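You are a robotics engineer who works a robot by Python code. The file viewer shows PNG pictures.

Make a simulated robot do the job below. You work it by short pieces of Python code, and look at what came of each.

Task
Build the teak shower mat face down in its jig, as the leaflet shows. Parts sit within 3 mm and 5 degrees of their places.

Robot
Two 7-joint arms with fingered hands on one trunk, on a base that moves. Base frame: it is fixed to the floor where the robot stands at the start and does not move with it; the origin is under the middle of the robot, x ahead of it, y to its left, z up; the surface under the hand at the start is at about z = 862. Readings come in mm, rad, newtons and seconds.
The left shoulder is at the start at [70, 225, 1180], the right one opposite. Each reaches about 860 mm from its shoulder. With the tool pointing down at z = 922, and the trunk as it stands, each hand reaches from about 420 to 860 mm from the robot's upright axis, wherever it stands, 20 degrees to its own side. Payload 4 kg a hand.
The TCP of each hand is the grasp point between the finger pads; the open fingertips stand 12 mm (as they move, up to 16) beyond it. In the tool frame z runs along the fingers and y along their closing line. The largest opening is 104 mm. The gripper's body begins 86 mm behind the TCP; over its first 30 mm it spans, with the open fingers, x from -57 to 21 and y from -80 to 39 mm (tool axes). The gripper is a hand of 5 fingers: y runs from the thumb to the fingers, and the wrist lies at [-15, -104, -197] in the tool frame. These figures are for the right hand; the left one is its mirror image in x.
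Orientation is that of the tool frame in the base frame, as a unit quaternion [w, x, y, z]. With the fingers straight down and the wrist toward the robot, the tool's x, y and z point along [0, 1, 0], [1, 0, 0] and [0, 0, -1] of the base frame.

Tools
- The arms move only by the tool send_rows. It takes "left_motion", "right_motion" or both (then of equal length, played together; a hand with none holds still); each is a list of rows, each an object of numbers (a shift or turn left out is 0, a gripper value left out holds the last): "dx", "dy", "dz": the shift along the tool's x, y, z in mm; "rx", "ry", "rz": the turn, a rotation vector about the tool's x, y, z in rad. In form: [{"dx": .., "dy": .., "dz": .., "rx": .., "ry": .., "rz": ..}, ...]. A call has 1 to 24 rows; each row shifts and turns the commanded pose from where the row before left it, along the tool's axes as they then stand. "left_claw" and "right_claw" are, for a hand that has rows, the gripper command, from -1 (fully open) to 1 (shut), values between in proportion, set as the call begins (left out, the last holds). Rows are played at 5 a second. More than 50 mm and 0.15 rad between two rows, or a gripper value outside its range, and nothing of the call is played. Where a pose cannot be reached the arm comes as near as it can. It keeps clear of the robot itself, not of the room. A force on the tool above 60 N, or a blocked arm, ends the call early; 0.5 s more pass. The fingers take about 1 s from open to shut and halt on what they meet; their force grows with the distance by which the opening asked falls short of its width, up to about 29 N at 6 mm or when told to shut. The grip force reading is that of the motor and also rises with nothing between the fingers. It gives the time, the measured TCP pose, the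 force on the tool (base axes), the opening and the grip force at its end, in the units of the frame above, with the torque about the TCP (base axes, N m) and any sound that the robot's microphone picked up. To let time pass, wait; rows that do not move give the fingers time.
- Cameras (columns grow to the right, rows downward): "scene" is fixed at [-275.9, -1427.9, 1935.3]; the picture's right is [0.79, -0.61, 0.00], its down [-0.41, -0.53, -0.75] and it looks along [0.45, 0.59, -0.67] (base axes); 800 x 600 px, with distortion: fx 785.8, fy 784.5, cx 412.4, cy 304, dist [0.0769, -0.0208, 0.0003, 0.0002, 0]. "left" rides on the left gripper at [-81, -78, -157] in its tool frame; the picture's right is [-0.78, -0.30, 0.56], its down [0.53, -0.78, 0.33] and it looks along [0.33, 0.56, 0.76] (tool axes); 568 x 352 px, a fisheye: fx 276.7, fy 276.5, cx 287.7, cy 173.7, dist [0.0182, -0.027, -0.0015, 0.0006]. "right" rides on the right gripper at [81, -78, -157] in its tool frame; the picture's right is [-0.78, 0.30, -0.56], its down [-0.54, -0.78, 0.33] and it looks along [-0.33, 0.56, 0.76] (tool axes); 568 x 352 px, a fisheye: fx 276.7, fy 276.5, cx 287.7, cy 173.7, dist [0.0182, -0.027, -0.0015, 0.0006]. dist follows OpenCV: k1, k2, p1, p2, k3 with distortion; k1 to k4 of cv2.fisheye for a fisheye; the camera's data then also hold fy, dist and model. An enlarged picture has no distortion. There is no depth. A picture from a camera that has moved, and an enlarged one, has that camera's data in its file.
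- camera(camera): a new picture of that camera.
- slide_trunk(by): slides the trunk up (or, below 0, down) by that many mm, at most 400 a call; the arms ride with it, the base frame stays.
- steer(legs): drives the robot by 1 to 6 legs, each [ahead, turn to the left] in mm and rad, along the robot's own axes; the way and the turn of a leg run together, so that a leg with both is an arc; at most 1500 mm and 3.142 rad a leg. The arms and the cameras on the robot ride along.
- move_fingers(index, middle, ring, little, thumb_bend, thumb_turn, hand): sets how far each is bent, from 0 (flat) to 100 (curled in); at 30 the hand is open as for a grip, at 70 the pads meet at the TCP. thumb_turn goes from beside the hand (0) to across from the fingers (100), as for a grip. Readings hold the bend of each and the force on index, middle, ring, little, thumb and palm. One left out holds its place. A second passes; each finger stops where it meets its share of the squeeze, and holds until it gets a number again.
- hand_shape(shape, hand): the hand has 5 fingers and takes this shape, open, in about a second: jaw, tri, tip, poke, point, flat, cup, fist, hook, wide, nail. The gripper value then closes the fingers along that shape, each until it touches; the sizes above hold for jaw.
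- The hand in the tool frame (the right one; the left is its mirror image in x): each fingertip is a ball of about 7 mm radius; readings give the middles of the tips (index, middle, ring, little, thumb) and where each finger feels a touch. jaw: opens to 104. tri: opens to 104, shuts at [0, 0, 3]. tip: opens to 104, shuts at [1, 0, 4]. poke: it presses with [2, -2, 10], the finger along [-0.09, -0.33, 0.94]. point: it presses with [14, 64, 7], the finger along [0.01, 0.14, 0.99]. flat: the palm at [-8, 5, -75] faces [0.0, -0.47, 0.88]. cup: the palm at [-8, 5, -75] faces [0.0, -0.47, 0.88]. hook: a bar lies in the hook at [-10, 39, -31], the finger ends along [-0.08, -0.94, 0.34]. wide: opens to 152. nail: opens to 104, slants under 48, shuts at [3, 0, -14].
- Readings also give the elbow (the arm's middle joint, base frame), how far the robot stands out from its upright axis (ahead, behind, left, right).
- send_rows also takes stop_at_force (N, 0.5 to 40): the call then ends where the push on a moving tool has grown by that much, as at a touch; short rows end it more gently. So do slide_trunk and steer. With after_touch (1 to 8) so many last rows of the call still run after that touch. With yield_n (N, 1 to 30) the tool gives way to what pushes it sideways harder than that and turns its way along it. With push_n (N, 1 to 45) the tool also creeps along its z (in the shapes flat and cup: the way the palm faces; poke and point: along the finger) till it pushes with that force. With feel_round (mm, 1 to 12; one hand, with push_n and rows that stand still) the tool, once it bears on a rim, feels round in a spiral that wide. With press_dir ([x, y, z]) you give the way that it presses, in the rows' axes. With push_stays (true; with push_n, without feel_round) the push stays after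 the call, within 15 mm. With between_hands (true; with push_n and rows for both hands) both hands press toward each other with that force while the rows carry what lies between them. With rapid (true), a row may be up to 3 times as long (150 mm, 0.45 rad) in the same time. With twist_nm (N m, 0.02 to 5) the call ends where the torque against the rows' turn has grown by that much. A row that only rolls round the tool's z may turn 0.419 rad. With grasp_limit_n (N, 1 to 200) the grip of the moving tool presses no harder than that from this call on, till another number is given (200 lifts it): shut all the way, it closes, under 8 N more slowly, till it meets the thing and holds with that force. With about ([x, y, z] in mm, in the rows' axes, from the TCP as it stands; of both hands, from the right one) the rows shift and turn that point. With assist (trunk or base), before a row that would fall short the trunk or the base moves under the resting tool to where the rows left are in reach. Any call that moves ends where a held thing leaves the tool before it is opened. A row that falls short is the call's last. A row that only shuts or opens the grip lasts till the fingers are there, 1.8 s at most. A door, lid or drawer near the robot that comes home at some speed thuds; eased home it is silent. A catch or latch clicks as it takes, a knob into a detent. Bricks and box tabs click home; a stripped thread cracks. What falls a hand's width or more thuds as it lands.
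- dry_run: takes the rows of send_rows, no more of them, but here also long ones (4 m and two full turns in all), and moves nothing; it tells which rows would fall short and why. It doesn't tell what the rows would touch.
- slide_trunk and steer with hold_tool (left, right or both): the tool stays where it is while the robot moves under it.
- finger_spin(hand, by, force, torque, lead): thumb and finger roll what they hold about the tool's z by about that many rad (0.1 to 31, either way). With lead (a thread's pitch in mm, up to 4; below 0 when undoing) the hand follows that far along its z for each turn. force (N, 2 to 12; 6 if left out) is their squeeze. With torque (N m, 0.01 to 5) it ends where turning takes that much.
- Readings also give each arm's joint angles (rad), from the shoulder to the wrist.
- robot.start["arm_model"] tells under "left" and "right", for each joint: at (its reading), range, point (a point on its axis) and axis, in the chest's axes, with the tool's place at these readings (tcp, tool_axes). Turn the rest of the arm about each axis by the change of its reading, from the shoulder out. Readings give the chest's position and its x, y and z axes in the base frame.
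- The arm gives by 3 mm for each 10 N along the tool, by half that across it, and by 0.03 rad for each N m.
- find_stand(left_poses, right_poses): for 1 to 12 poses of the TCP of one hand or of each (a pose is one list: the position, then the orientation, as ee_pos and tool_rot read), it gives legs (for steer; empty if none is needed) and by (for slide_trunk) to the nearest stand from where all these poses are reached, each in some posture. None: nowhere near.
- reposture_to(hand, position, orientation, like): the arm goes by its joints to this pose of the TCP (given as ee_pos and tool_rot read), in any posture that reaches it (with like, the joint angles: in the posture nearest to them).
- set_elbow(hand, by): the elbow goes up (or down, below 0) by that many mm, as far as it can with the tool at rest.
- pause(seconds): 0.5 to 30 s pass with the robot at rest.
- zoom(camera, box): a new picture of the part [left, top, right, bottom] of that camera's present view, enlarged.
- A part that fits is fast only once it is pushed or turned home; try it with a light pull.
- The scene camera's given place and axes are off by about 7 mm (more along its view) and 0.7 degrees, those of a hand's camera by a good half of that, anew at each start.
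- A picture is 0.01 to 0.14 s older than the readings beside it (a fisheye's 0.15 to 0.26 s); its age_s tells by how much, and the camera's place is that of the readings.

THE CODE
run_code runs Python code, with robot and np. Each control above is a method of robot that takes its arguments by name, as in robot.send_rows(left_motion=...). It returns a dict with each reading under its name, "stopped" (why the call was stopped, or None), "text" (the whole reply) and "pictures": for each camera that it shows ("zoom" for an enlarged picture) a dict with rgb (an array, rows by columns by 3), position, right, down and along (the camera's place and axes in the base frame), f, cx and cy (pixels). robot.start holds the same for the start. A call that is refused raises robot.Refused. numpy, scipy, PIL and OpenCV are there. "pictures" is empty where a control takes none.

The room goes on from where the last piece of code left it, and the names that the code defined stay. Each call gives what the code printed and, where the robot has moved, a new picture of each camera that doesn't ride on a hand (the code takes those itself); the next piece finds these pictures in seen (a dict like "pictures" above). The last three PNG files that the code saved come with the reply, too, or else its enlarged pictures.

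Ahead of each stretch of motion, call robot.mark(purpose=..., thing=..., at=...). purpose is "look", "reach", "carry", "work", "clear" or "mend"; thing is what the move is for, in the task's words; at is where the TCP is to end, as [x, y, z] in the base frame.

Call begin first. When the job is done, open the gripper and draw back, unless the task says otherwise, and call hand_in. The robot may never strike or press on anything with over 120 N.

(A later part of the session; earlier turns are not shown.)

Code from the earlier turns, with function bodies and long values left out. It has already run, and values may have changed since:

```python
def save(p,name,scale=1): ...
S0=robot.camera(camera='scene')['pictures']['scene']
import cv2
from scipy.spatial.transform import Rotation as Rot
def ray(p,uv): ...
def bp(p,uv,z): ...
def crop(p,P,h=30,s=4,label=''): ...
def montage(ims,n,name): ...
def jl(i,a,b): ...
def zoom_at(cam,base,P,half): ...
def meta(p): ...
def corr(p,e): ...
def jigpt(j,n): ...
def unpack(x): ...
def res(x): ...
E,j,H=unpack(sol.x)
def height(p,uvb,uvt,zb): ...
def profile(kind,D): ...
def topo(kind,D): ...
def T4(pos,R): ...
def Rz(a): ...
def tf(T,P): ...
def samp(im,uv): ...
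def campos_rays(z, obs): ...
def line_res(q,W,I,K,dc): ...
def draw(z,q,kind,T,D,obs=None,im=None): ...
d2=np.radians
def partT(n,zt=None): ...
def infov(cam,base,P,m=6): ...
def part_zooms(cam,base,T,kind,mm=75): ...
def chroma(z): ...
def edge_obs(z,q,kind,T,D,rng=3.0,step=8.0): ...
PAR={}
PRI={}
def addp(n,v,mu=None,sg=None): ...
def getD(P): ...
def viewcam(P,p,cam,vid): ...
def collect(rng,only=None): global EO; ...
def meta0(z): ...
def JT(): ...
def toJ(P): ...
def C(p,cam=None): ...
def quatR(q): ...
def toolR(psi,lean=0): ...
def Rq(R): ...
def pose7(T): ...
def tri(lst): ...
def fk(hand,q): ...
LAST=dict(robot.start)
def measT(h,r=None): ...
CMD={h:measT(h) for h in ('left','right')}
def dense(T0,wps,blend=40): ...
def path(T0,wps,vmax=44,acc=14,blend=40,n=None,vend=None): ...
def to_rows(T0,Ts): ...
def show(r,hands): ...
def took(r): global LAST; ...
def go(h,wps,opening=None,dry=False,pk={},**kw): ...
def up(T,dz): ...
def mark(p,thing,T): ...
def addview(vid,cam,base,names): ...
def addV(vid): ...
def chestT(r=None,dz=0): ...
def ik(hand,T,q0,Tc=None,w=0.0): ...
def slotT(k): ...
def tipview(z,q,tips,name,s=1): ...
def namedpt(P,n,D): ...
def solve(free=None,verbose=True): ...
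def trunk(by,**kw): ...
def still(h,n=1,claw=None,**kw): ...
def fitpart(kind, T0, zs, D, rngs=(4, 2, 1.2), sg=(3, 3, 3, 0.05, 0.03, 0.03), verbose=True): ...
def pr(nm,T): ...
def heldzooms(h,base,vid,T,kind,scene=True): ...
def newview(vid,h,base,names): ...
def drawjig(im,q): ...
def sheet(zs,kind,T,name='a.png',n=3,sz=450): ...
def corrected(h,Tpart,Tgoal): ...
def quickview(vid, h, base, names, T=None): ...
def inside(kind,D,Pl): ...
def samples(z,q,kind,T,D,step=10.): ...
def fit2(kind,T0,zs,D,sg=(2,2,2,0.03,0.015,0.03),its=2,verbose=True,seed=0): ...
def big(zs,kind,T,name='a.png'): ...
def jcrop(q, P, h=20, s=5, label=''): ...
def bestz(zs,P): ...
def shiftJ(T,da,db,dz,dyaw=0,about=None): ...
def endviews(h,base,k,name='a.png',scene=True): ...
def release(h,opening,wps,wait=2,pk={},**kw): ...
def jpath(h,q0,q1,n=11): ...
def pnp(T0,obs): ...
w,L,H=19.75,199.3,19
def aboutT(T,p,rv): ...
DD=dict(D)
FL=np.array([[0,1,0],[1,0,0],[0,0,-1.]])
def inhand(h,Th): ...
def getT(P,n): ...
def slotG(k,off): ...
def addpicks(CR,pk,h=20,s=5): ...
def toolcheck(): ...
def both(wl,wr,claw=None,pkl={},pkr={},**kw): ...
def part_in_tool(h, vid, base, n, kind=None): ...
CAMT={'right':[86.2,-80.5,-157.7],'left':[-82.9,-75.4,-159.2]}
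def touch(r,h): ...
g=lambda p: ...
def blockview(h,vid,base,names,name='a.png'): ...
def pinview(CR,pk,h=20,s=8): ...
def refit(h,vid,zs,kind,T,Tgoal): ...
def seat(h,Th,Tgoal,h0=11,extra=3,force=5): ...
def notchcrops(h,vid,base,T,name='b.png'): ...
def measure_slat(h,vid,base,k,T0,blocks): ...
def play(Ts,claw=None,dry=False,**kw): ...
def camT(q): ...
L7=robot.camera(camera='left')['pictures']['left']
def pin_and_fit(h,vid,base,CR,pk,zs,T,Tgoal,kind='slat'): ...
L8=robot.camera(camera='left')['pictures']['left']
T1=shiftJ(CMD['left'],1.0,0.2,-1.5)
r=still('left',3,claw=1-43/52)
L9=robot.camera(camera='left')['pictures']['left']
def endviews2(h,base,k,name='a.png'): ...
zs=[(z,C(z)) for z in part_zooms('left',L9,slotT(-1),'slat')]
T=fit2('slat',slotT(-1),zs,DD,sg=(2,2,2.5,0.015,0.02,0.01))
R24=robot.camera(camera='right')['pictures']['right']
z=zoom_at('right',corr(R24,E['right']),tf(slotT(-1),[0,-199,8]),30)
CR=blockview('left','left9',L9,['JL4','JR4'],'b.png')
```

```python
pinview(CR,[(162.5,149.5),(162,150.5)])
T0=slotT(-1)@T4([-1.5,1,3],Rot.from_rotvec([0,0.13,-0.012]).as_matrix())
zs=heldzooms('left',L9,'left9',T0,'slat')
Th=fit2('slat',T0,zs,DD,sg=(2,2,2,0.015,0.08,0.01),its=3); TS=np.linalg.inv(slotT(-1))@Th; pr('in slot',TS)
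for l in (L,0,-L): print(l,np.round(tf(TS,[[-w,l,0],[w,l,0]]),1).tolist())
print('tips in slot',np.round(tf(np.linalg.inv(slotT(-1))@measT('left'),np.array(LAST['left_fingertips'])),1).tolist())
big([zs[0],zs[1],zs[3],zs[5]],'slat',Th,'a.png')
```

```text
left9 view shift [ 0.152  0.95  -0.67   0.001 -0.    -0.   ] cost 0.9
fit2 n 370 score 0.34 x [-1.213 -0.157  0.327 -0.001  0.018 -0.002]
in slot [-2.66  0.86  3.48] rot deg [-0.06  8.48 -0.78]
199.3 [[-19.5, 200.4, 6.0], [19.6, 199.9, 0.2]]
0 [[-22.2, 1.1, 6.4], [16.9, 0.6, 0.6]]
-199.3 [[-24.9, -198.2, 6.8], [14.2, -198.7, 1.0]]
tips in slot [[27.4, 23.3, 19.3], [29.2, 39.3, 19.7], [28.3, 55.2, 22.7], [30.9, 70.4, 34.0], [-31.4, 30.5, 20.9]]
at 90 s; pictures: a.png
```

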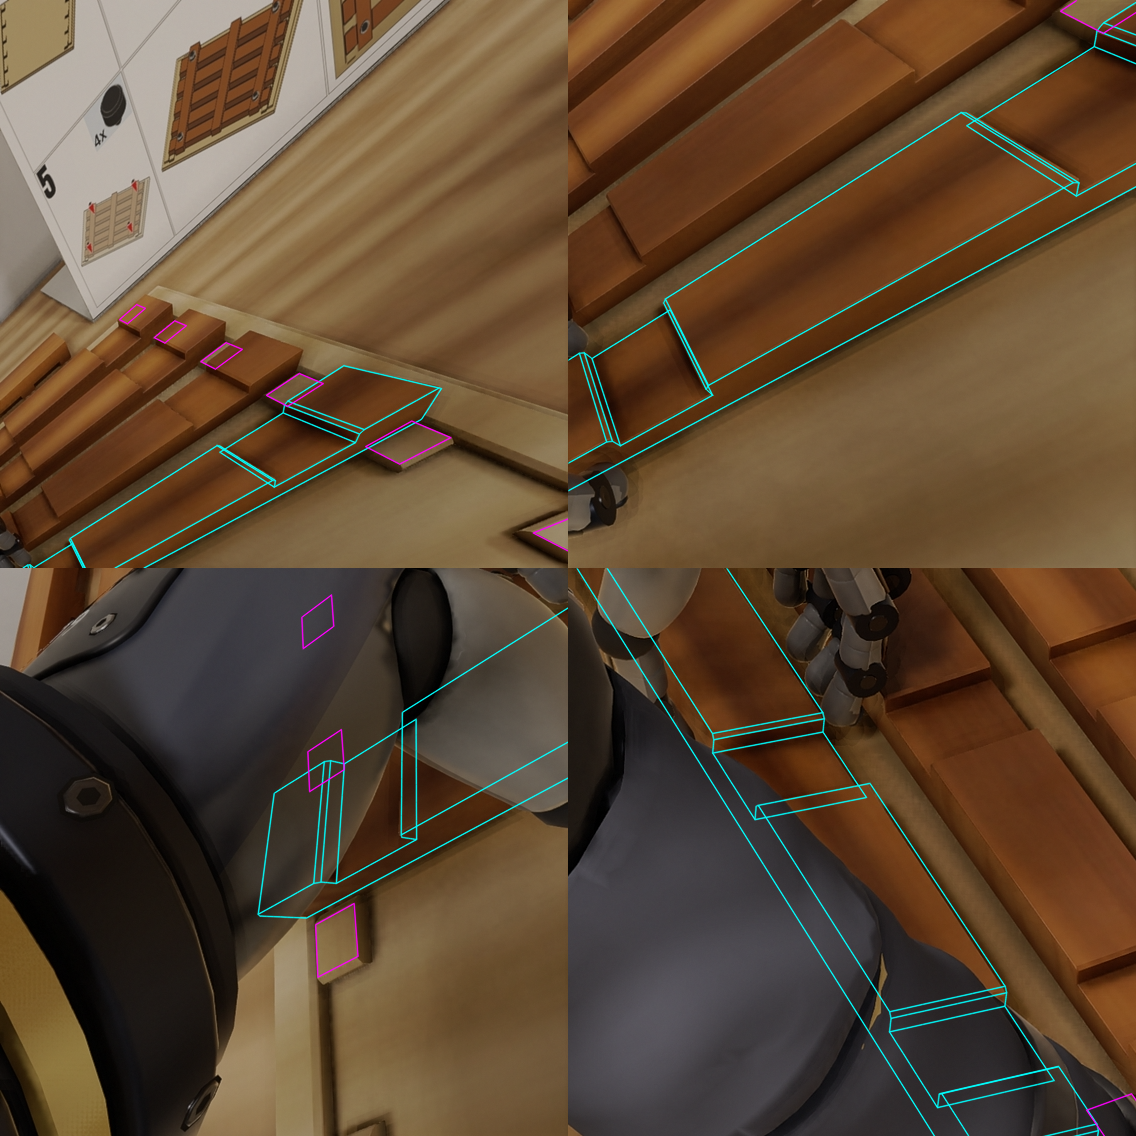

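```python
print(LAST['left_bend'])
mark('mend','slat',CMD['left'])
r=robot.move_fingers(hand='left',thumb_bend=float(LAST['left_bend'][4]+7)); took(r); show(r,['left']); print(r['left_fingertips'],touch(r,'left'),r['left_bend'])
L10=robot.camera(camera='left')['pictures']['left']; R25=robot.camera(camera='right')['pictures']['right']
z=zoom_at('right',corr(R25,E['right']),tf(slotT(-1),[0,-199,8]),30); save(z,'a.png')
CR=blockview('left','left10',L10,['JL4','JR4'],'b.png'); notchcrops('left','left10',L10,slotT(-1),'c.png')
```

```text
[53.0, 53.0, 53.0, 54.0, 53.0, 100.0]
left t 91.7 pos [325.4, -347.6, 884.0] J [-65.9  29.9  22.5] off [-3.9  0.8  2.4] [-0.006 -0.001  0.   ] F [-4.5, 1.2, 1.2] M [0.02, 0.03, -0.01] open 36.9 grip 4.4 ff [1.3, 0.3, 0.6, 0.0, 6.9, 0.0]
[[-6.2, 31.0, 4.5], [10.8, 32.1, 4.3], [27.2, 30.0, 1.1], [41.3, 31.0, -12.4], [-1.1, -21.2, 2.9]] ['left_touch: [[-6.9, 24.9, 4.2], [12.0, 45.4, 2.2], [27.1, 23.7, 0.4], -, [-0.8, -15.0, 2.5]]'] [52.0, 51.0, 53.0, 54.0, 60.0, 100.0]
at 92 s; pictures: scene, a.png, b.png, c.png
```

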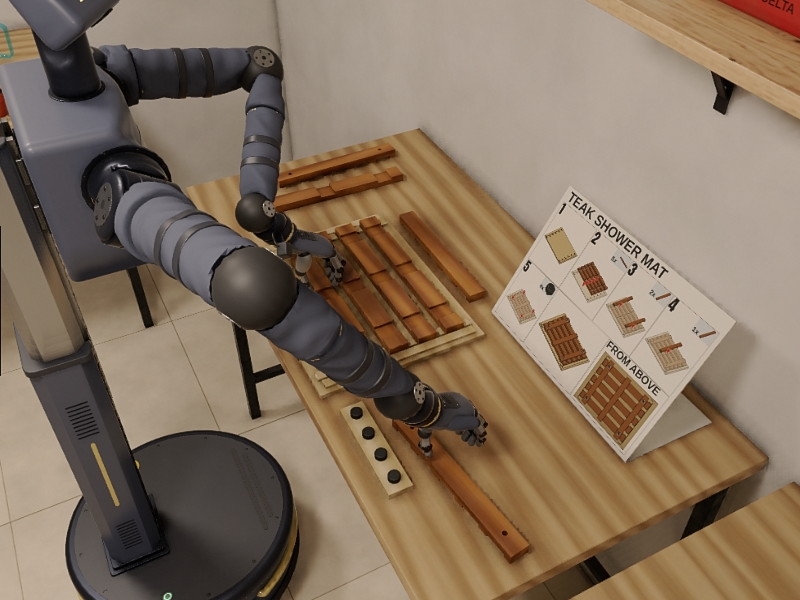

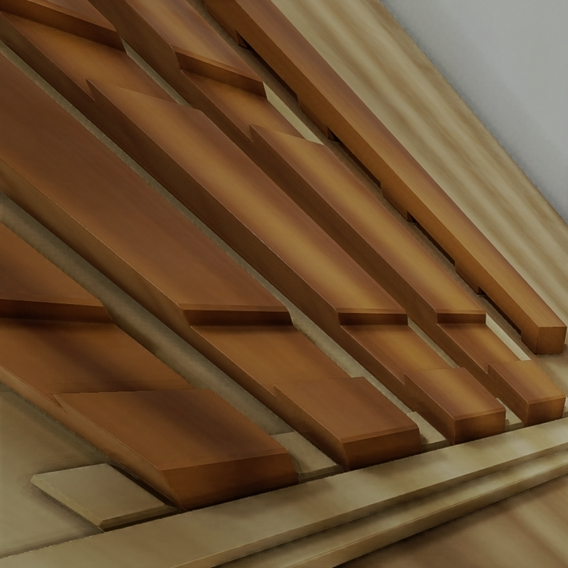

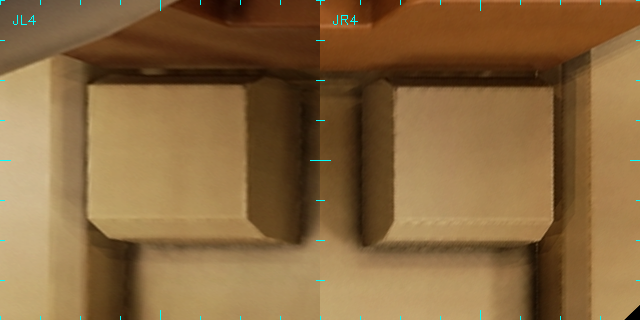

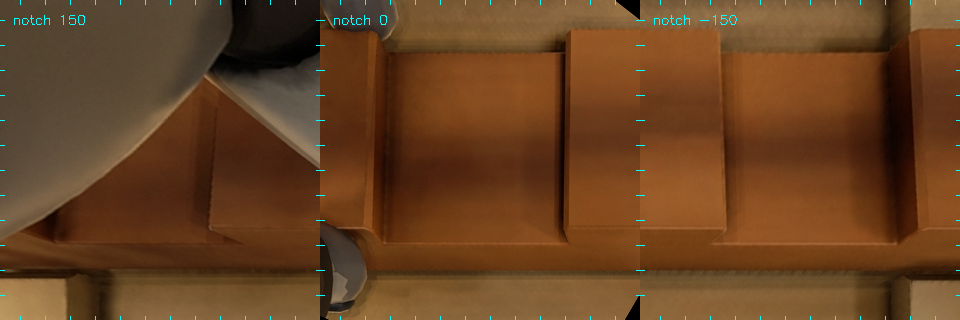

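```python
def settle():
    r=robot.pause(seconds=0.5); took(r); return r
GD=T4(tf(getT(PAR,'D'),[0,-29,16.5]),toolR(PAR['PD'][2]+np.pi))
mark('clear','slat',up(CMD['left'],40))
Ts=[CMD['left'].copy()]+path(CMD['left'],[up(CMD['left'],75),up(GD,95),up(GD,32)],vmax=44,acc=14,blend=30,vend=10); print(len(Ts))
play({'left':Ts},dry=True)
r=play({'left':Ts[:1]+Ts[:1]},{'left':1-44/52})
mark('reach','slat',GD)
r=play({'left':Ts[1:]+Ts[-1:]*min(2,25-len(Ts))},{'left':1-46/52}); print(r['left_joint angles'],r['left_elbow'])
L11=robot.camera(camera='left')['pictures']['left']
TD,zs=part_in_tool('left','left11',L11,'D'); pr('D in hand',inhand('left',TD)); sheet(zs,'slat',TD,'b.png',n=4,sz=350)
R26=robot.camera(camera='right')['pictures']['right']
z=zoom_at('right',corr(R26,E['right']),tf(slotT(-1),[0,-199,8]),30); save(z,'a.png')
z=zoom_at('scene',S0,tf(slotT(0),[-20,150,8]),60); save(z,'c.png')
```

```text
20
every row is in reach
left fingertips at the last pose, as now bent (base frame): [[517.0, -5.0, 894.0], [500.0, -1.0, 894.0], [484.0, 0.0, 898.0], [470.0, 4.0, 910.0], [502.0, -55.0, 895.0]]
left t 92.6 pos [327.9, -348.9, 884.2] J [-63.2  29.   22.7] off [-1.4 -0.5  2.6] [-0.006 -0.004  0.002] F [-3.9, 2.4, 1.1] M [-0.01, -0.09, 0.01] open 42.2 grip 0.1 ff [0.1, 3.1, 0.0, 0.0, 1.1, 0.0]
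  >> ["left joints allow a turn about the tool's z of: [1.92, -5.411]"]
left t 96.9 pos [505.0, -35.6, 896.7] J [ 59.9 367.2  35.2] off [-0.7 -0.3 -1.2] [-0.002 -0.002 -0.003] F [0.1, -0.1, -0.4] M [-0.05, -0.01, -0.02] open 45.1 grip 0.0 ff [0.0, 0.0, 0.0, 0.0, 0.0, 0.0]
  >> ["left joints allow a turn about the tool's z of: [1.92, -3.84]"]
[1.461, 0.674, -1.993, 1.672, -2.039, 1.66, -0.475] [354.5, 117.6, 1239.4]
fit2 n 218 score 0.45 x [-2.6   -0.272 -0.938  0.003 -0.001 -0.004]
D in hand [  3.23 -29.25 -48.26] rot deg [ -0.09   0.11 179.92]
at 97 s; pictures: scene, b.png, a.png, c.png
```

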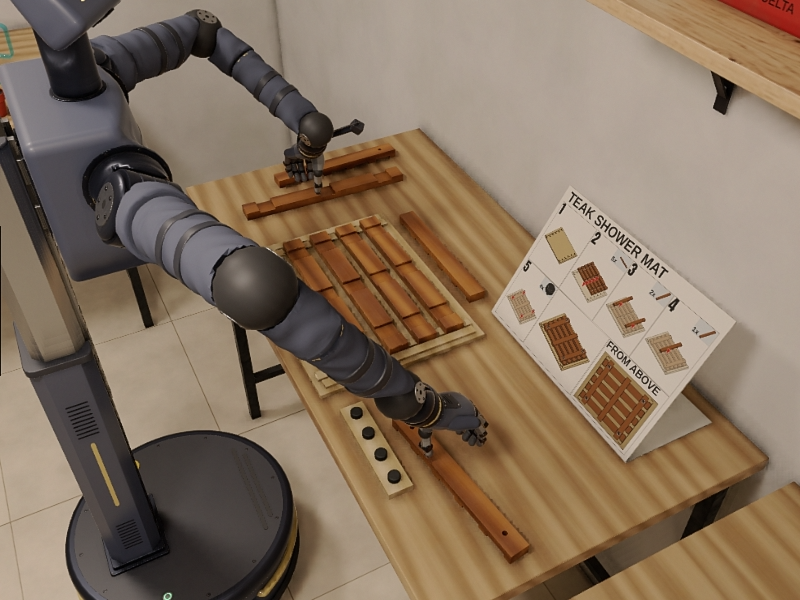

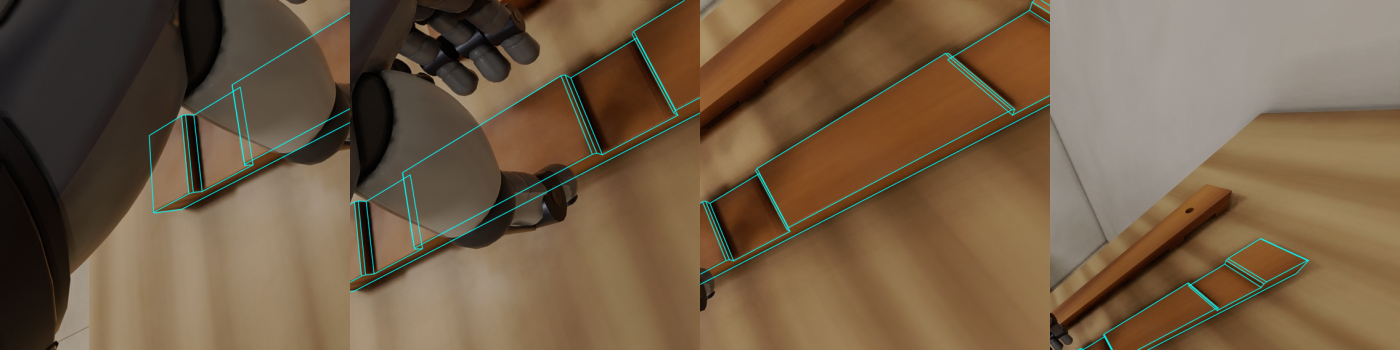

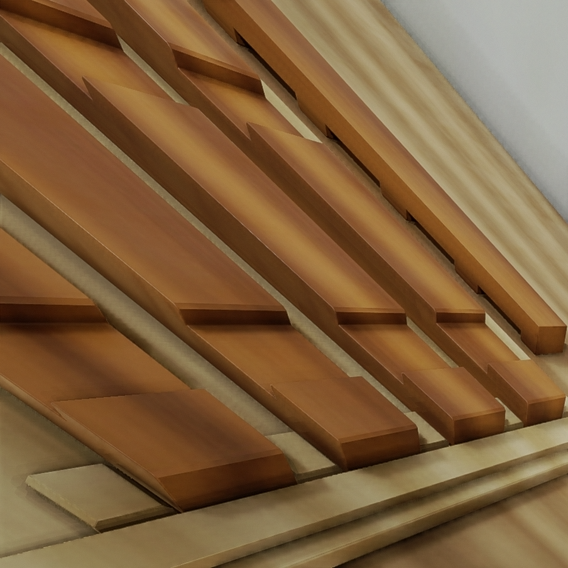

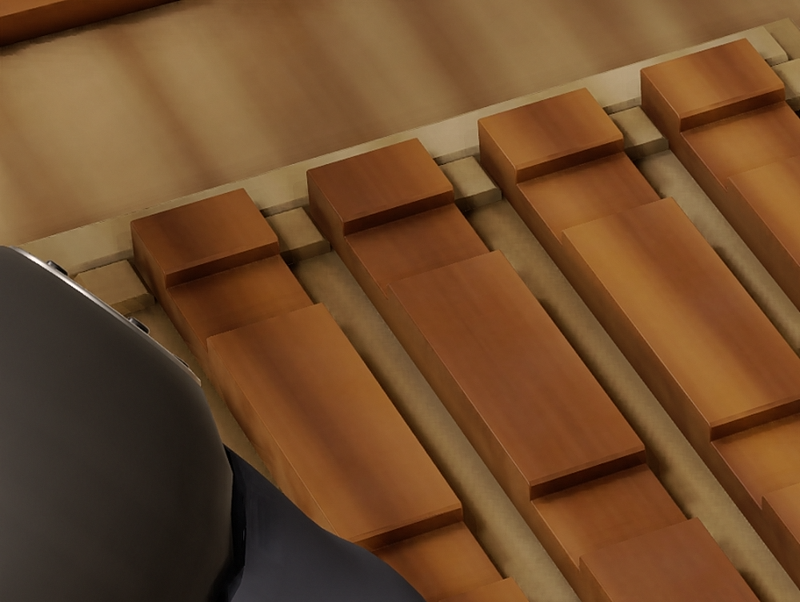

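```python
G1=up(CMD['left'],-32.7); G1=G1@T4([0,0.6,0],np.eye(3))
TG=T4(tf(slotT(-2),[0,-29,15.5]),toolR(PAR['jig'][2]+np.pi))
mid=T4((G1[:3,3]+TG[:3,3])/2+[0,0,90],toolR(PAR['jig'][2]+0.75*np.pi))
play({'left':[G1,up(G1,90),mid,up(TG,85),TG,up(TG,80)]},dry=True)
q=np.array(LAST['left_joint angles'])
for T in (G1,up(G1,90),mid,up(TG,85),TG):
    q,e,el=ik('left',T,q); print(np.round(q,2),round(e,2),np.round(toJ(el)))
```

```text
every row is in reach
left fingertips at the last pose, as now bent (base frame): [[229.0, -385.0, 952.0], [227.0, -402.0, 952.0], [223.0, -417.0, 956.0], [219.0, -432.0, 968.0], [289.0, -401.0, 953.0]]
[ 1.4   0.64 -2.01  1.6  -2.07  1.61 -0.47] 0.0 [-108.  484.  361.]
[ 1.57  0.72 -1.95  1.75 -1.97  1.76 -0.51] 0.0 [-117.  505.  406.]
[ 1.47  0.27 -1.8   1.57 -1.34  1.87  0.55] 0.0 [-58. 371. 378.]
[ 1.36 -0.06 -1.69  1.4  -1.12  1.5   1.43] 0.0 [-60. 261. 343.]
[ 1.22 -0.1  -1.79  1.26 -1.21  1.43  1.31] 0.0 [-75. 249. 300.]
at 97 s; pictures: scene
```

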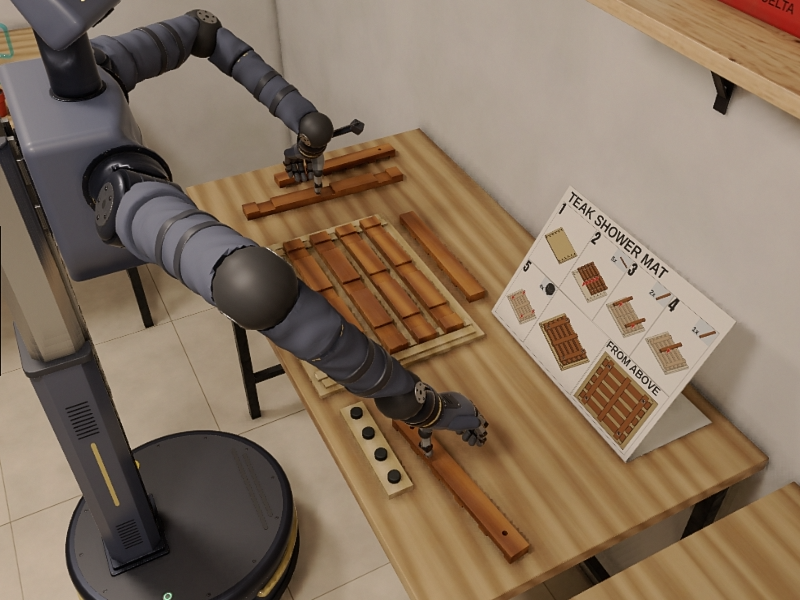

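```python
r=go('left',[G1],opening=54,pk=dict(n=5))
r=still('left',1,claw=1); print(r['left_fingertips'],touch(r,'left'))
ff=r['left_finger forces']; ok=min(ff[:3])>2 and ff[4]>22 and abs(r['left_fingertips'][4][1]+25)<4
print('ok',ok)
if ok:
    # expected hang in the fingers, as found with the slat before
    INH=T4([0,0,0],FL)@T4([0,-28.7,-15.8],Rot.from_rotvec(d2([1.6,0,1.5])).as_matrix())@T4([0,0,0],Rz(np.pi))
    TG=slotT(-2)@np.linalg.inv(INH); print(toJ(TG[:3,3]),TG[:3,1])
    Ts=path(CMD['left'],[up(CMD['left'],95),up(TG,85),up(TG,16)],vmax=42,acc=11,blend=30,vend=8); print(len(Ts))
    play({'left':Ts},dry=True)
```

```text
left t 98.3 pos [504.1, -34.9, 865.3] J [ 58.9 367.8   3.8] off [-1.7 -0.2  0.1] [-0.002 -0.002 -0.003] F [0.7, 0.0, 0.3] M [-0.01, 0.02, -0.02] open 52.0 grip 0.1 ff [0.0, 0.0, 0.0, 0.0, 0.0, 0.0]
  >> ["left joints allow a turn about the tool's z of: [2.094, -3.84]"]
left t 99.8 pos [504.3, -35.1, 865.4] J [ 59.1 367.6   3.9] off [-1.5 -0.4  0.2] [-0.002 -0.002 -0.005] F [-0.4, 0.2, -0.7] M [-0.02, 0.01, -0.09] open 31.5 grip 28.9 ff [15.8, 7.4, 4.3, 0.1, 27.6, 0.0]
  >> ["left joints allow a turn about the tool's z of: [2.094, -3.84]"]
[[-4.5, 25.0, 4.3], [11.1, 25.4, 3.0], [28.4, 24.0, 0.1], [42.2, 20.9, -11.8], [-0.7, -23.3, 2.9]] ['left_touch: [[-5.1, 21.0, 3.8], [11.1, 20.1, 3.2], [27.6, 19.5, 0.6], -, [-0.8, -18.9, 3.0]]']
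ok True
[-124.546  -29.12    14.993] [-0.982  0.19   0.   ]
21
every row is in reach
left fingertips at the last pose, as now bent (base frame): [[234.0, -386.0, 888.0], [231.0, -402.0, 888.0], [229.0, -419.0, 891.0], [229.0, -433.0, 903.0], [281.0, -399.0, 889.0]]
at 100 s; pictures: scene
```

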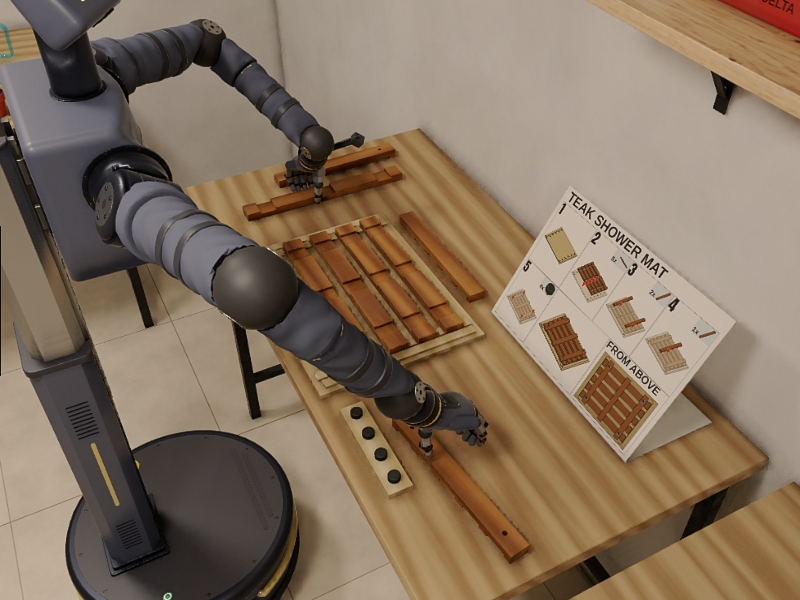

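```python
mark('carry','slat',TG)
r=play({'left':Ts+Ts[-1:]*2}); print(r['left_fingertips'],touch(r,'left'),r['left_joint angles'],r['left_elbow'])
L12=robot.camera(camera='left')['pictures']['left']; save(L12,'c.png',2)
CAMT['left']=[-82.9,-76.5,-159.4]
T0=up(slotT(-2),16)
CR=blockview('left','left12',L12,['JL4','JR4','JL5','JR5'])
zs=heldzooms('left',L12,'left12',T0,'slat')
Th=fit2('slat',T0,zs,DD,sg=(2,2,2,0.02,0.02,0.02),its=3); pr('in slot',np.linalg.inv(slotT(-2))@Th); pr('in hand',inhand('left',Th@T4([0,0,0],Rz(np.pi))))
notchcrops('left','left12',L12,Th)
```

```text
left t 104.6 pos [257.1, -394.8, 892.7] J [-125.5  -27.9   31.2] off [-0.7  1.4  0.2] [-0.005 -0.003 -0.004] F [1.4, 0.9, -1.1] M [-0.04, 0.06, -0.01] open 30.1 grip 28.8 ff [14.2, 8.8, 4.6, 0.2, 27.6, 0.0]
  >> ["left joints allow a turn about the tool's z of: [0.873, -1.396]"]
[[-6.1, 24.6, 4.2], [11.3, 24.6, 3.1], [27.0, 25.2, 0.2], [42.2, 20.9, -11.8], [0.4, -25.0, 2.8]] ['left_touch: [[-5.5, 21.0, 3.3], [11.3, 20.9, 3.1], [27.3, 19.3, -0.7], -, [-0.6, -19.5, 3.1]]'] [1.166, -0.101, -1.672, 1.274, -1.314, 1.55, 1.356] [346.6, -130.8, 1150.3]
fit2 n 231 score 0.36 x [-3.005  1.319 -0.789 -0.01  -0.021 -0.016]
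in slot [-3.01  1.32 15.21] rot deg [-0.57 -1.22 -0.9 ]
in hand [  2.23 -28.77 -16.66] rot deg [1.87 1.03 0.84]
at 105 s; pictures: scene, c.png, a.png, b.png
```

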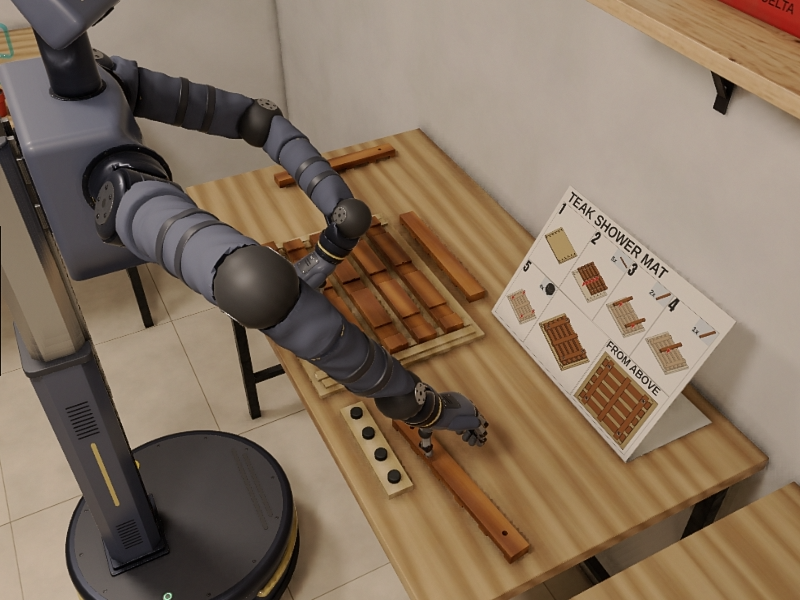

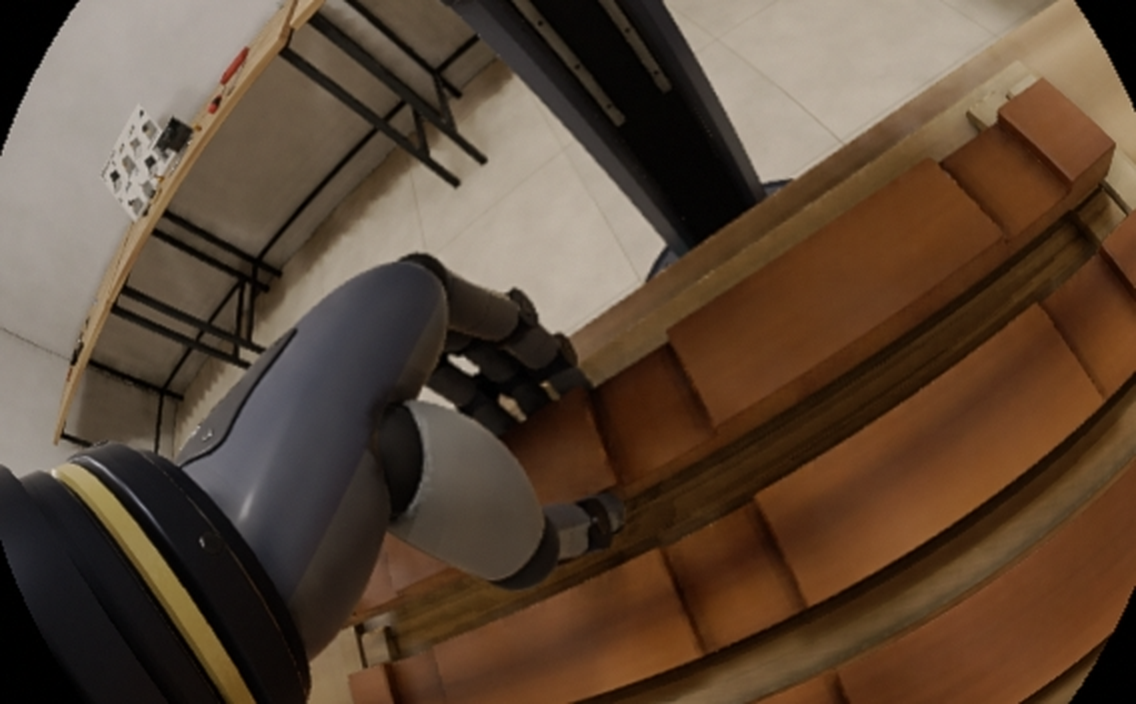

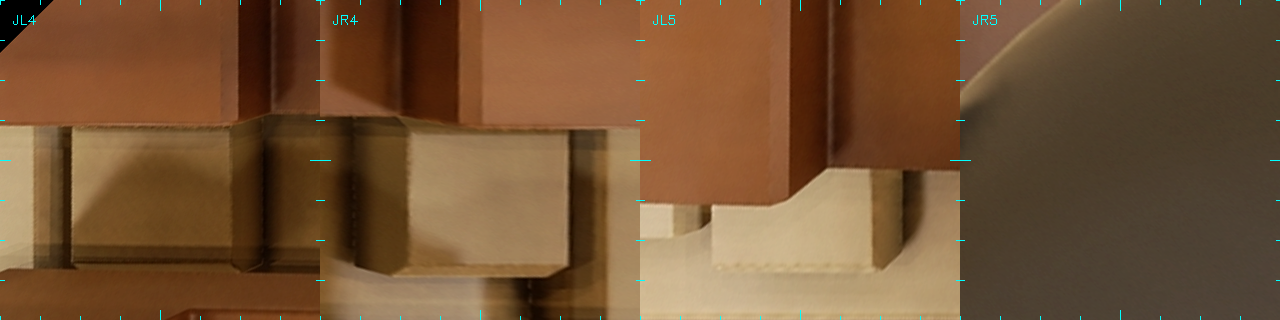

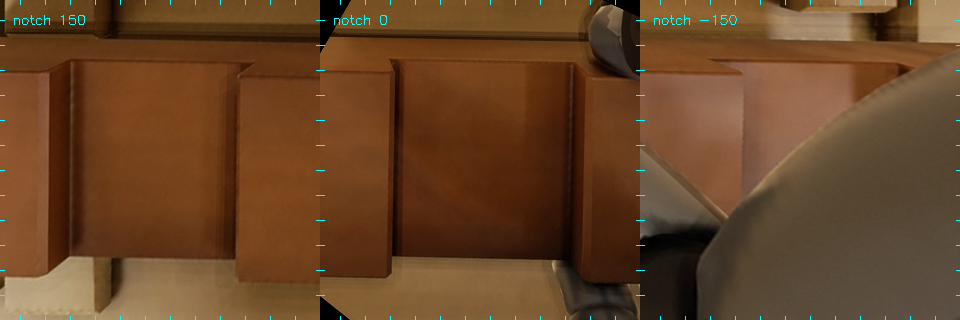

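```python
def pin_hand(h,vid,base,CR,pk,T,Tgoal):
    mu,sg=PRI['V'+vid]; PRI['V'+vid]=(mu,np.array([3,3,2,0.002,0.002,0.003]))
    q_old=viewcam(PAR,base,h,vid); pinview(CR,pk); q_new=viewcam(PAR,base,h,vid)
    Tp=camT(q_new)@np.linalg.inv(camT(q_old))@T; pr('pinned, off goal',np.linalg.inv(Tgoal)@Tp); return Tp
Th=pin_hand('left','left12',L12,CR,[(151.5,197),(168.5,199),(152.5,199),None],Th,slotT(-2))
# roll about the slat's length is poorly seen: leave it
TS=np.linalg.inv(slotT(-2))@Th; rv=Rot.from_matrix(TS[:3,:3]).as_rotvec(); rv[1]=0
cen=tf(TS,[0,0,10]); Rn=Rot.from_rotvec(rv).as_matrix(); Th=slotT(-2)@T4(cen-Rn@[0,0,10],Rn); pr('used',np.linalg.inv(slotT(-2))@Th)
r=seat('left',Th,slotT(-2),h0=9,extra=3.5,force=5)
settle()
L13=robot.camera(camera='left')['pictures']['left']; R27=robot.camera(camera='right')['pictures']['right']
z=zoom_at('right',corr(R27,E['right']),tf(slotT(-2),[0,-199,8]),30); save(z,'c.png')
CR=blockview('left','left13',L13,['JL4','JR4','JL5']); notchcrops('left','left13',L13,slotT(-2))
```

```text
left12 view shift [ 1.663  3.909 -1.638  0.    -0.     0.001] cost 1.5
pinned, off goal [ 1.46  1.   14.2 ] rot deg [-0.55 -1.23 -0.88]
used [ 1.25  1.   14.2 ] rot deg [-0.55  0.   -0.88]
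left t 106.8 pos [257.5, -396.7, 876.2] J [-124.8  -29.7   14.7] off [0.6 0.5 0. ] [-0.004 -0.003 -0.001] F [-0.3, 0.0, -1.1] M [-0.04, -0.01, 0.0] open 30.0 grip 29.3 ff [14.6, 8.9, 4.2, 0.4, 27.9, 0.1]
STOPPED: stopped in row 7 (left hand): the force on the tool changed by as much as was asked; the commanded pose now lies on the row's line, as far along as the tool got
  >> ["left joints allow a turn about the tool's z of: [0.698, -1.92]", "stopped in row 7 (left hand): the force on the tool changed by as much as was asked; the commanded pose now lies on the row's line, as far along as the tool got"]
above expected seat by -2.0 ['left_touch: [[-6.1, 19.6, 3.7], [10.6, 20.2, 4.1], [27.2, 21.0, -0.6], [42.9, 19.6, -6.0], [-0.6, -20.3, 2.7]]']
at 107 s; pictures: scene, c.png, a.png, b.png
```

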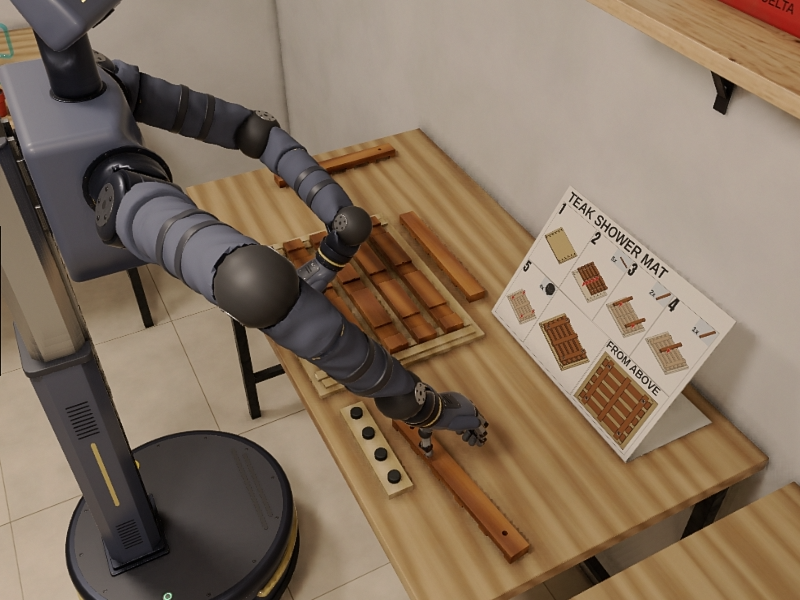

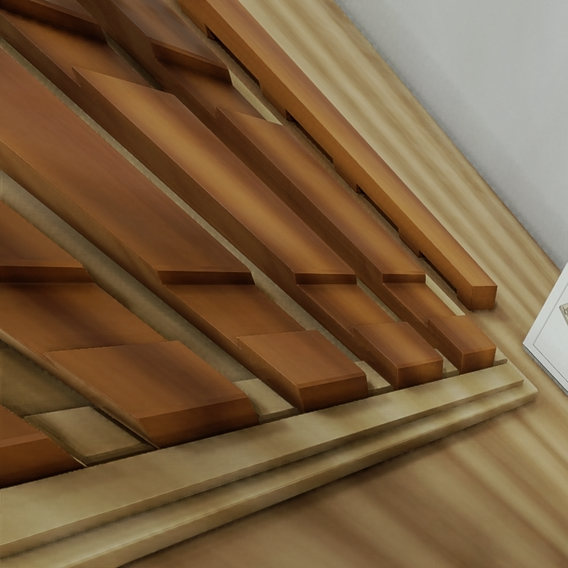

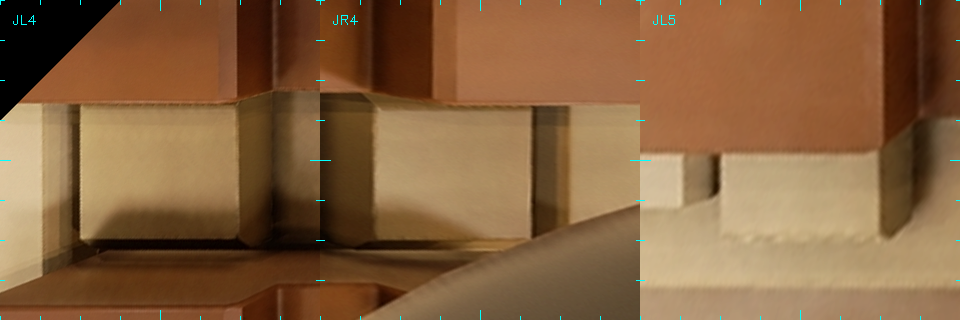

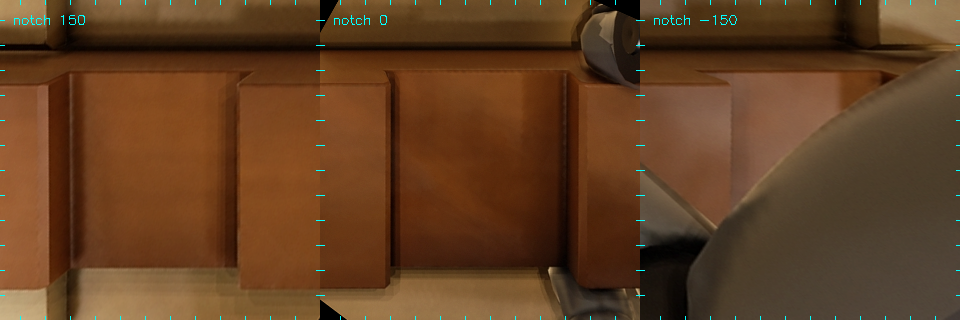

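```python
GR1=T4(tf(getT(PAR,'R1'),[0,0,17.8]),toolR(PAR['PR1'][2]+np.pi))@T4([-2,0,0],np.eye(3))
mark('clear','slat',up(CMD['left'],40))
Ts=path(CMD['left'],[up(CMD['left'],80),up(GR1,95),up(GR1,30)],vmax=46,acc=14,blend=30,vend=10); print(len(Ts))
play({'left':Ts+[GR1]},dry=True)
r=still('left',2,claw=1-47/52)
mark('reach','end rail',GR1)
r=play({'left':Ts+Ts[-1:]*2},{'left':1-52/52}); print(r['left_joint angles'],r['left_elbow'])
L14=robot.camera(camera='left')['pictures']['left']
CAMT['left']=[-82.9,-78.5,-159.4]
TR,zs=part_in_tool('left','left14',L14,'R1'); pr('R1 in hand',inhand('left',TR)); sheet(zs,'rail',TR,'b.png',n=3,sz=450)
z=zoom_at('scene',S0,tf(slotT(0),[0,60,8]),100); save(z,'c.png')
```

```text
20
every row is in reach
left fingertips at the last pose, as now bent (base frame): [[633.0, 70.0, 865.0], [617.0, 73.0, 865.0], [601.0, 76.0, 869.0], [585.0, 74.0, 881.0], [620.0, 23.0, 866.0]]
left t 108.7 pos [257.5, -397.0, 876.2] J [-124.7  -30.    14.7] off [0.6 0.2 0. ] [ 0.    -0.007 -0.001] F [-0.2, -0.3, 0.2] M [0.02, 0.01, -0.01] open 47.0 grip 0.0 ff [0.0, 0.0, 0.0, 0.1, 0.1, 0.0]
  >> ["left joints allow a turn about the tool's z of: [0.698, -1.92]"]
left t 113.3 pos [623.2, 47.1, 898.9] J [162.9 468.2  37.4] off [-1.5  1.1  1.7] [-0.002  0.    -0.001] F [-1.3, 0.5, -0.6] M [0.01, -0.03, -0.01] open 50.3 grip 0.1 ff [0.0, 0.1, 0.0, 0.0, 0.1, 0.1]
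  >> ["left joints allow a turn about the tool's z of: [1.571, -0.698]"]
[1.52, 0.595, -2.126, 1.127, -1.899, 1.408, -0.866] [368.6, 97.2, 1250.9]
fit2 n 92 score 0.46 x [ 0.138 -0.759 -0.069 -0.    -0.     0.   ]
R1 in hand [ -0.9    1.08 -49.53] rot deg [   0.17    0.05 -179.95]
at 113 s; pictures: scene, b.png, c.png
```

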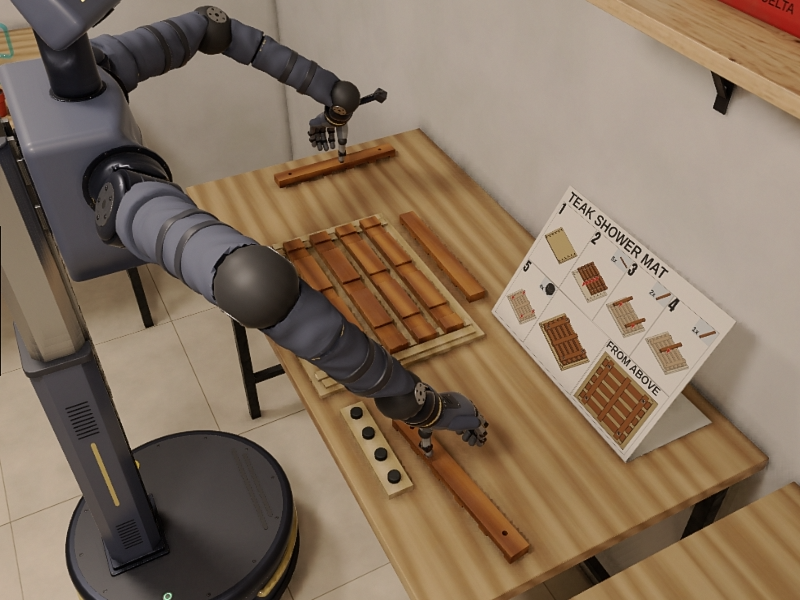

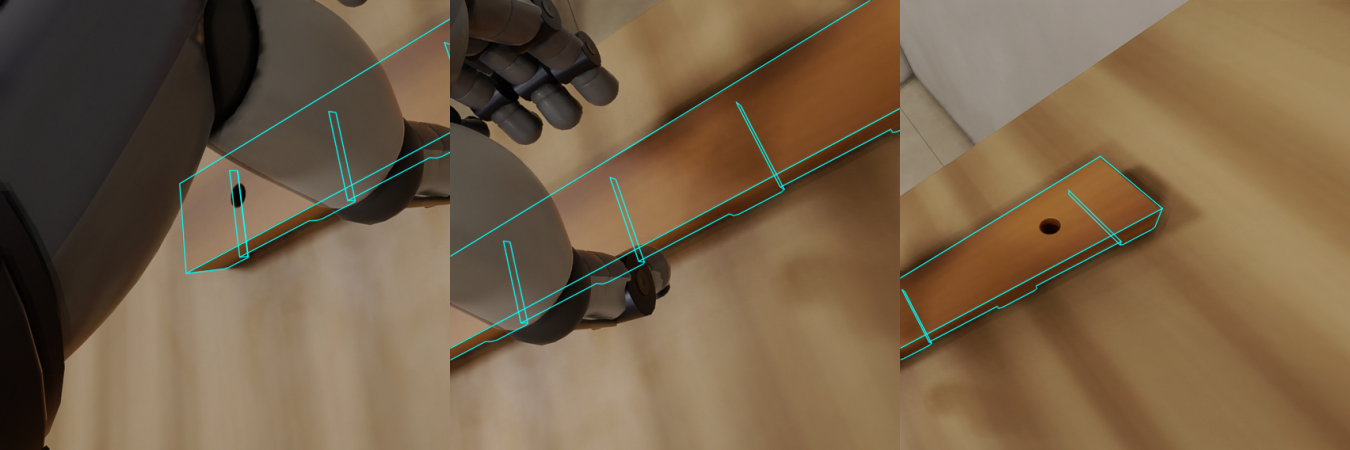

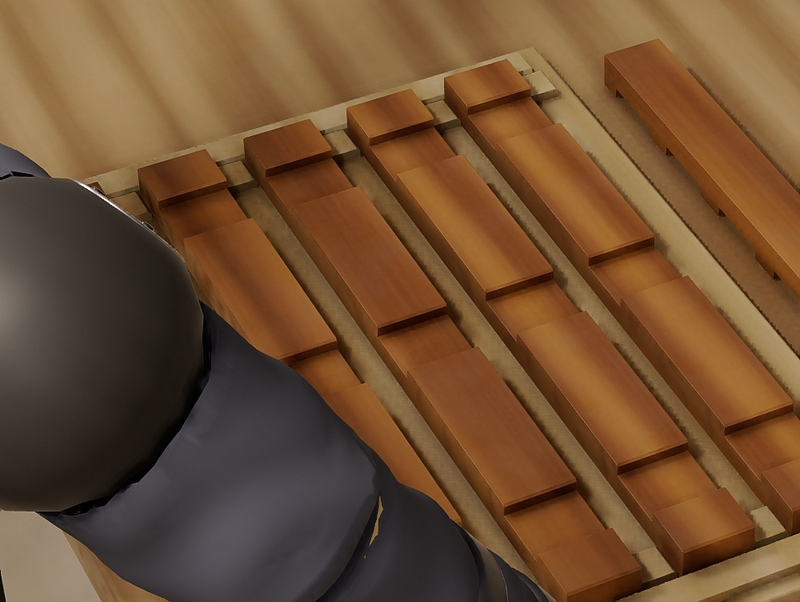

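```python
SLT={}
zsc=[(z,C(z)) for z in [zoom_at('scene',S0,tf(JT(),[a,b,12]),66) for a in (-30,90) for b in (150,0,-150)]]
for k in (2,1,0,-1):
    T=fit2('slat',slotT(k),zsc,DD,sg=(1.2,1.2,0.05,0.0003,0.0003,0.006),verbose=False); SLT[k]=T; pr('slat %d'%k,np.linalg.inv(slotT(k))@T)
G1=up(CMD['left'],-31)@T4([0,-0.6,0],np.eye(3))
r=go('left',[G1],pk=dict(n=5))
r=still('left',1,claw=1); print(r['left_fingertips'],touch(r,'left'))
ff=r['left_finger forces']; ok=min(ff[:3])>2 and ff[4]>22
print('ok',ok)
def railT(b,z=5.7): return JT()@T4([0,b,z],Rz(np.pi/2))
INH=T4([0,0,0],FL)@T4([0,1.1,-18.0],Rot.from_rotvec(d2([0,0,1.0])).as_matrix())
TG=railT(150)@np.linalg.inv(INH); print(toJ(TG[:3,3]),TG[:3,1])
Ts=path(CMD['left'],[up(CMD['left'],85),up(TG,65),up(TG,22)],vmax=40,acc=11,blend=28,vend=8); print(len(Ts)); play({'left':Ts},dry=True)
```

```text
slat 2 [-1.2   1.32  0.  ] rot deg [ 0.01 -0.    0.  ]
slat 1 [-0.1   0.21  0.01] rot deg [ 0.01 -0.    0.04]
slat 0 [-0.24 -0.01  0.01] rot deg [ 0.01 -0.    0.04]
slat -1 [0.9  0.97 0.  ] rot deg [ 0.   -0.    0.09]
left t 114.5 pos [623.2, 47.1, 868.3] J [162.9 468.2   6.8] off [-1.4  1.7  2.1] [-0.002  0.    -0.001] F [0.3, 0.3, -0.1] M [0.04, 0.02, 0.01] open 50.3 grip 0.0 ff [0.1, 0.0, 0.0, 0.0, 0.0, 0.1]
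  >> ["left joints allow a turn about the tool's z of: [1.571, -0.698]"]
left t 116.0 pos [623.1, 47.2, 868.1] J [162.8 468.3   6.6] off [-1.5  1.8  1.9] [-0.002  0.    -0.001] F [-0.2, -0.1, -0.3] M [0.0, 0.0, -0.02] open 26.5 grip 29.3 ff [16.2, 6.8, 4.1, 0.0, 27.3, 0.0]
  >> ["left joints allow a turn about the tool's z of: [1.571, -0.698]"]
[[-6.0, 22.2, 3.9], [11.2, 22.5, 4.1], [28.1, 22.0, 0.8], [42.4, 17.5, -12.3], [-1.9, -21.6, 3.1]] ['left_touch: [[-5.5, 19.4, 3.5], [10.3, 19.0, 3.9], [27.4, 16.8, -0.2], -, [-1.4, -18.8, 3.0]]']
ok True
[  1.1   149.981  23.7  ] [0.182 0.983 0.   ]
17
every row is in reach
left fingertips at the last pose, as now bent (base frame): [[421.0, -219.0, 904.0], [404.0, -216.0, 904.0], [387.0, -214.0, 908.0], [373.0, -214.0, 920.0], [408.0, -261.0, 905.0]]
at 116 s; pictures: scene, 620_zoom.png, 621_zoom.png, 622_zoom.png
```

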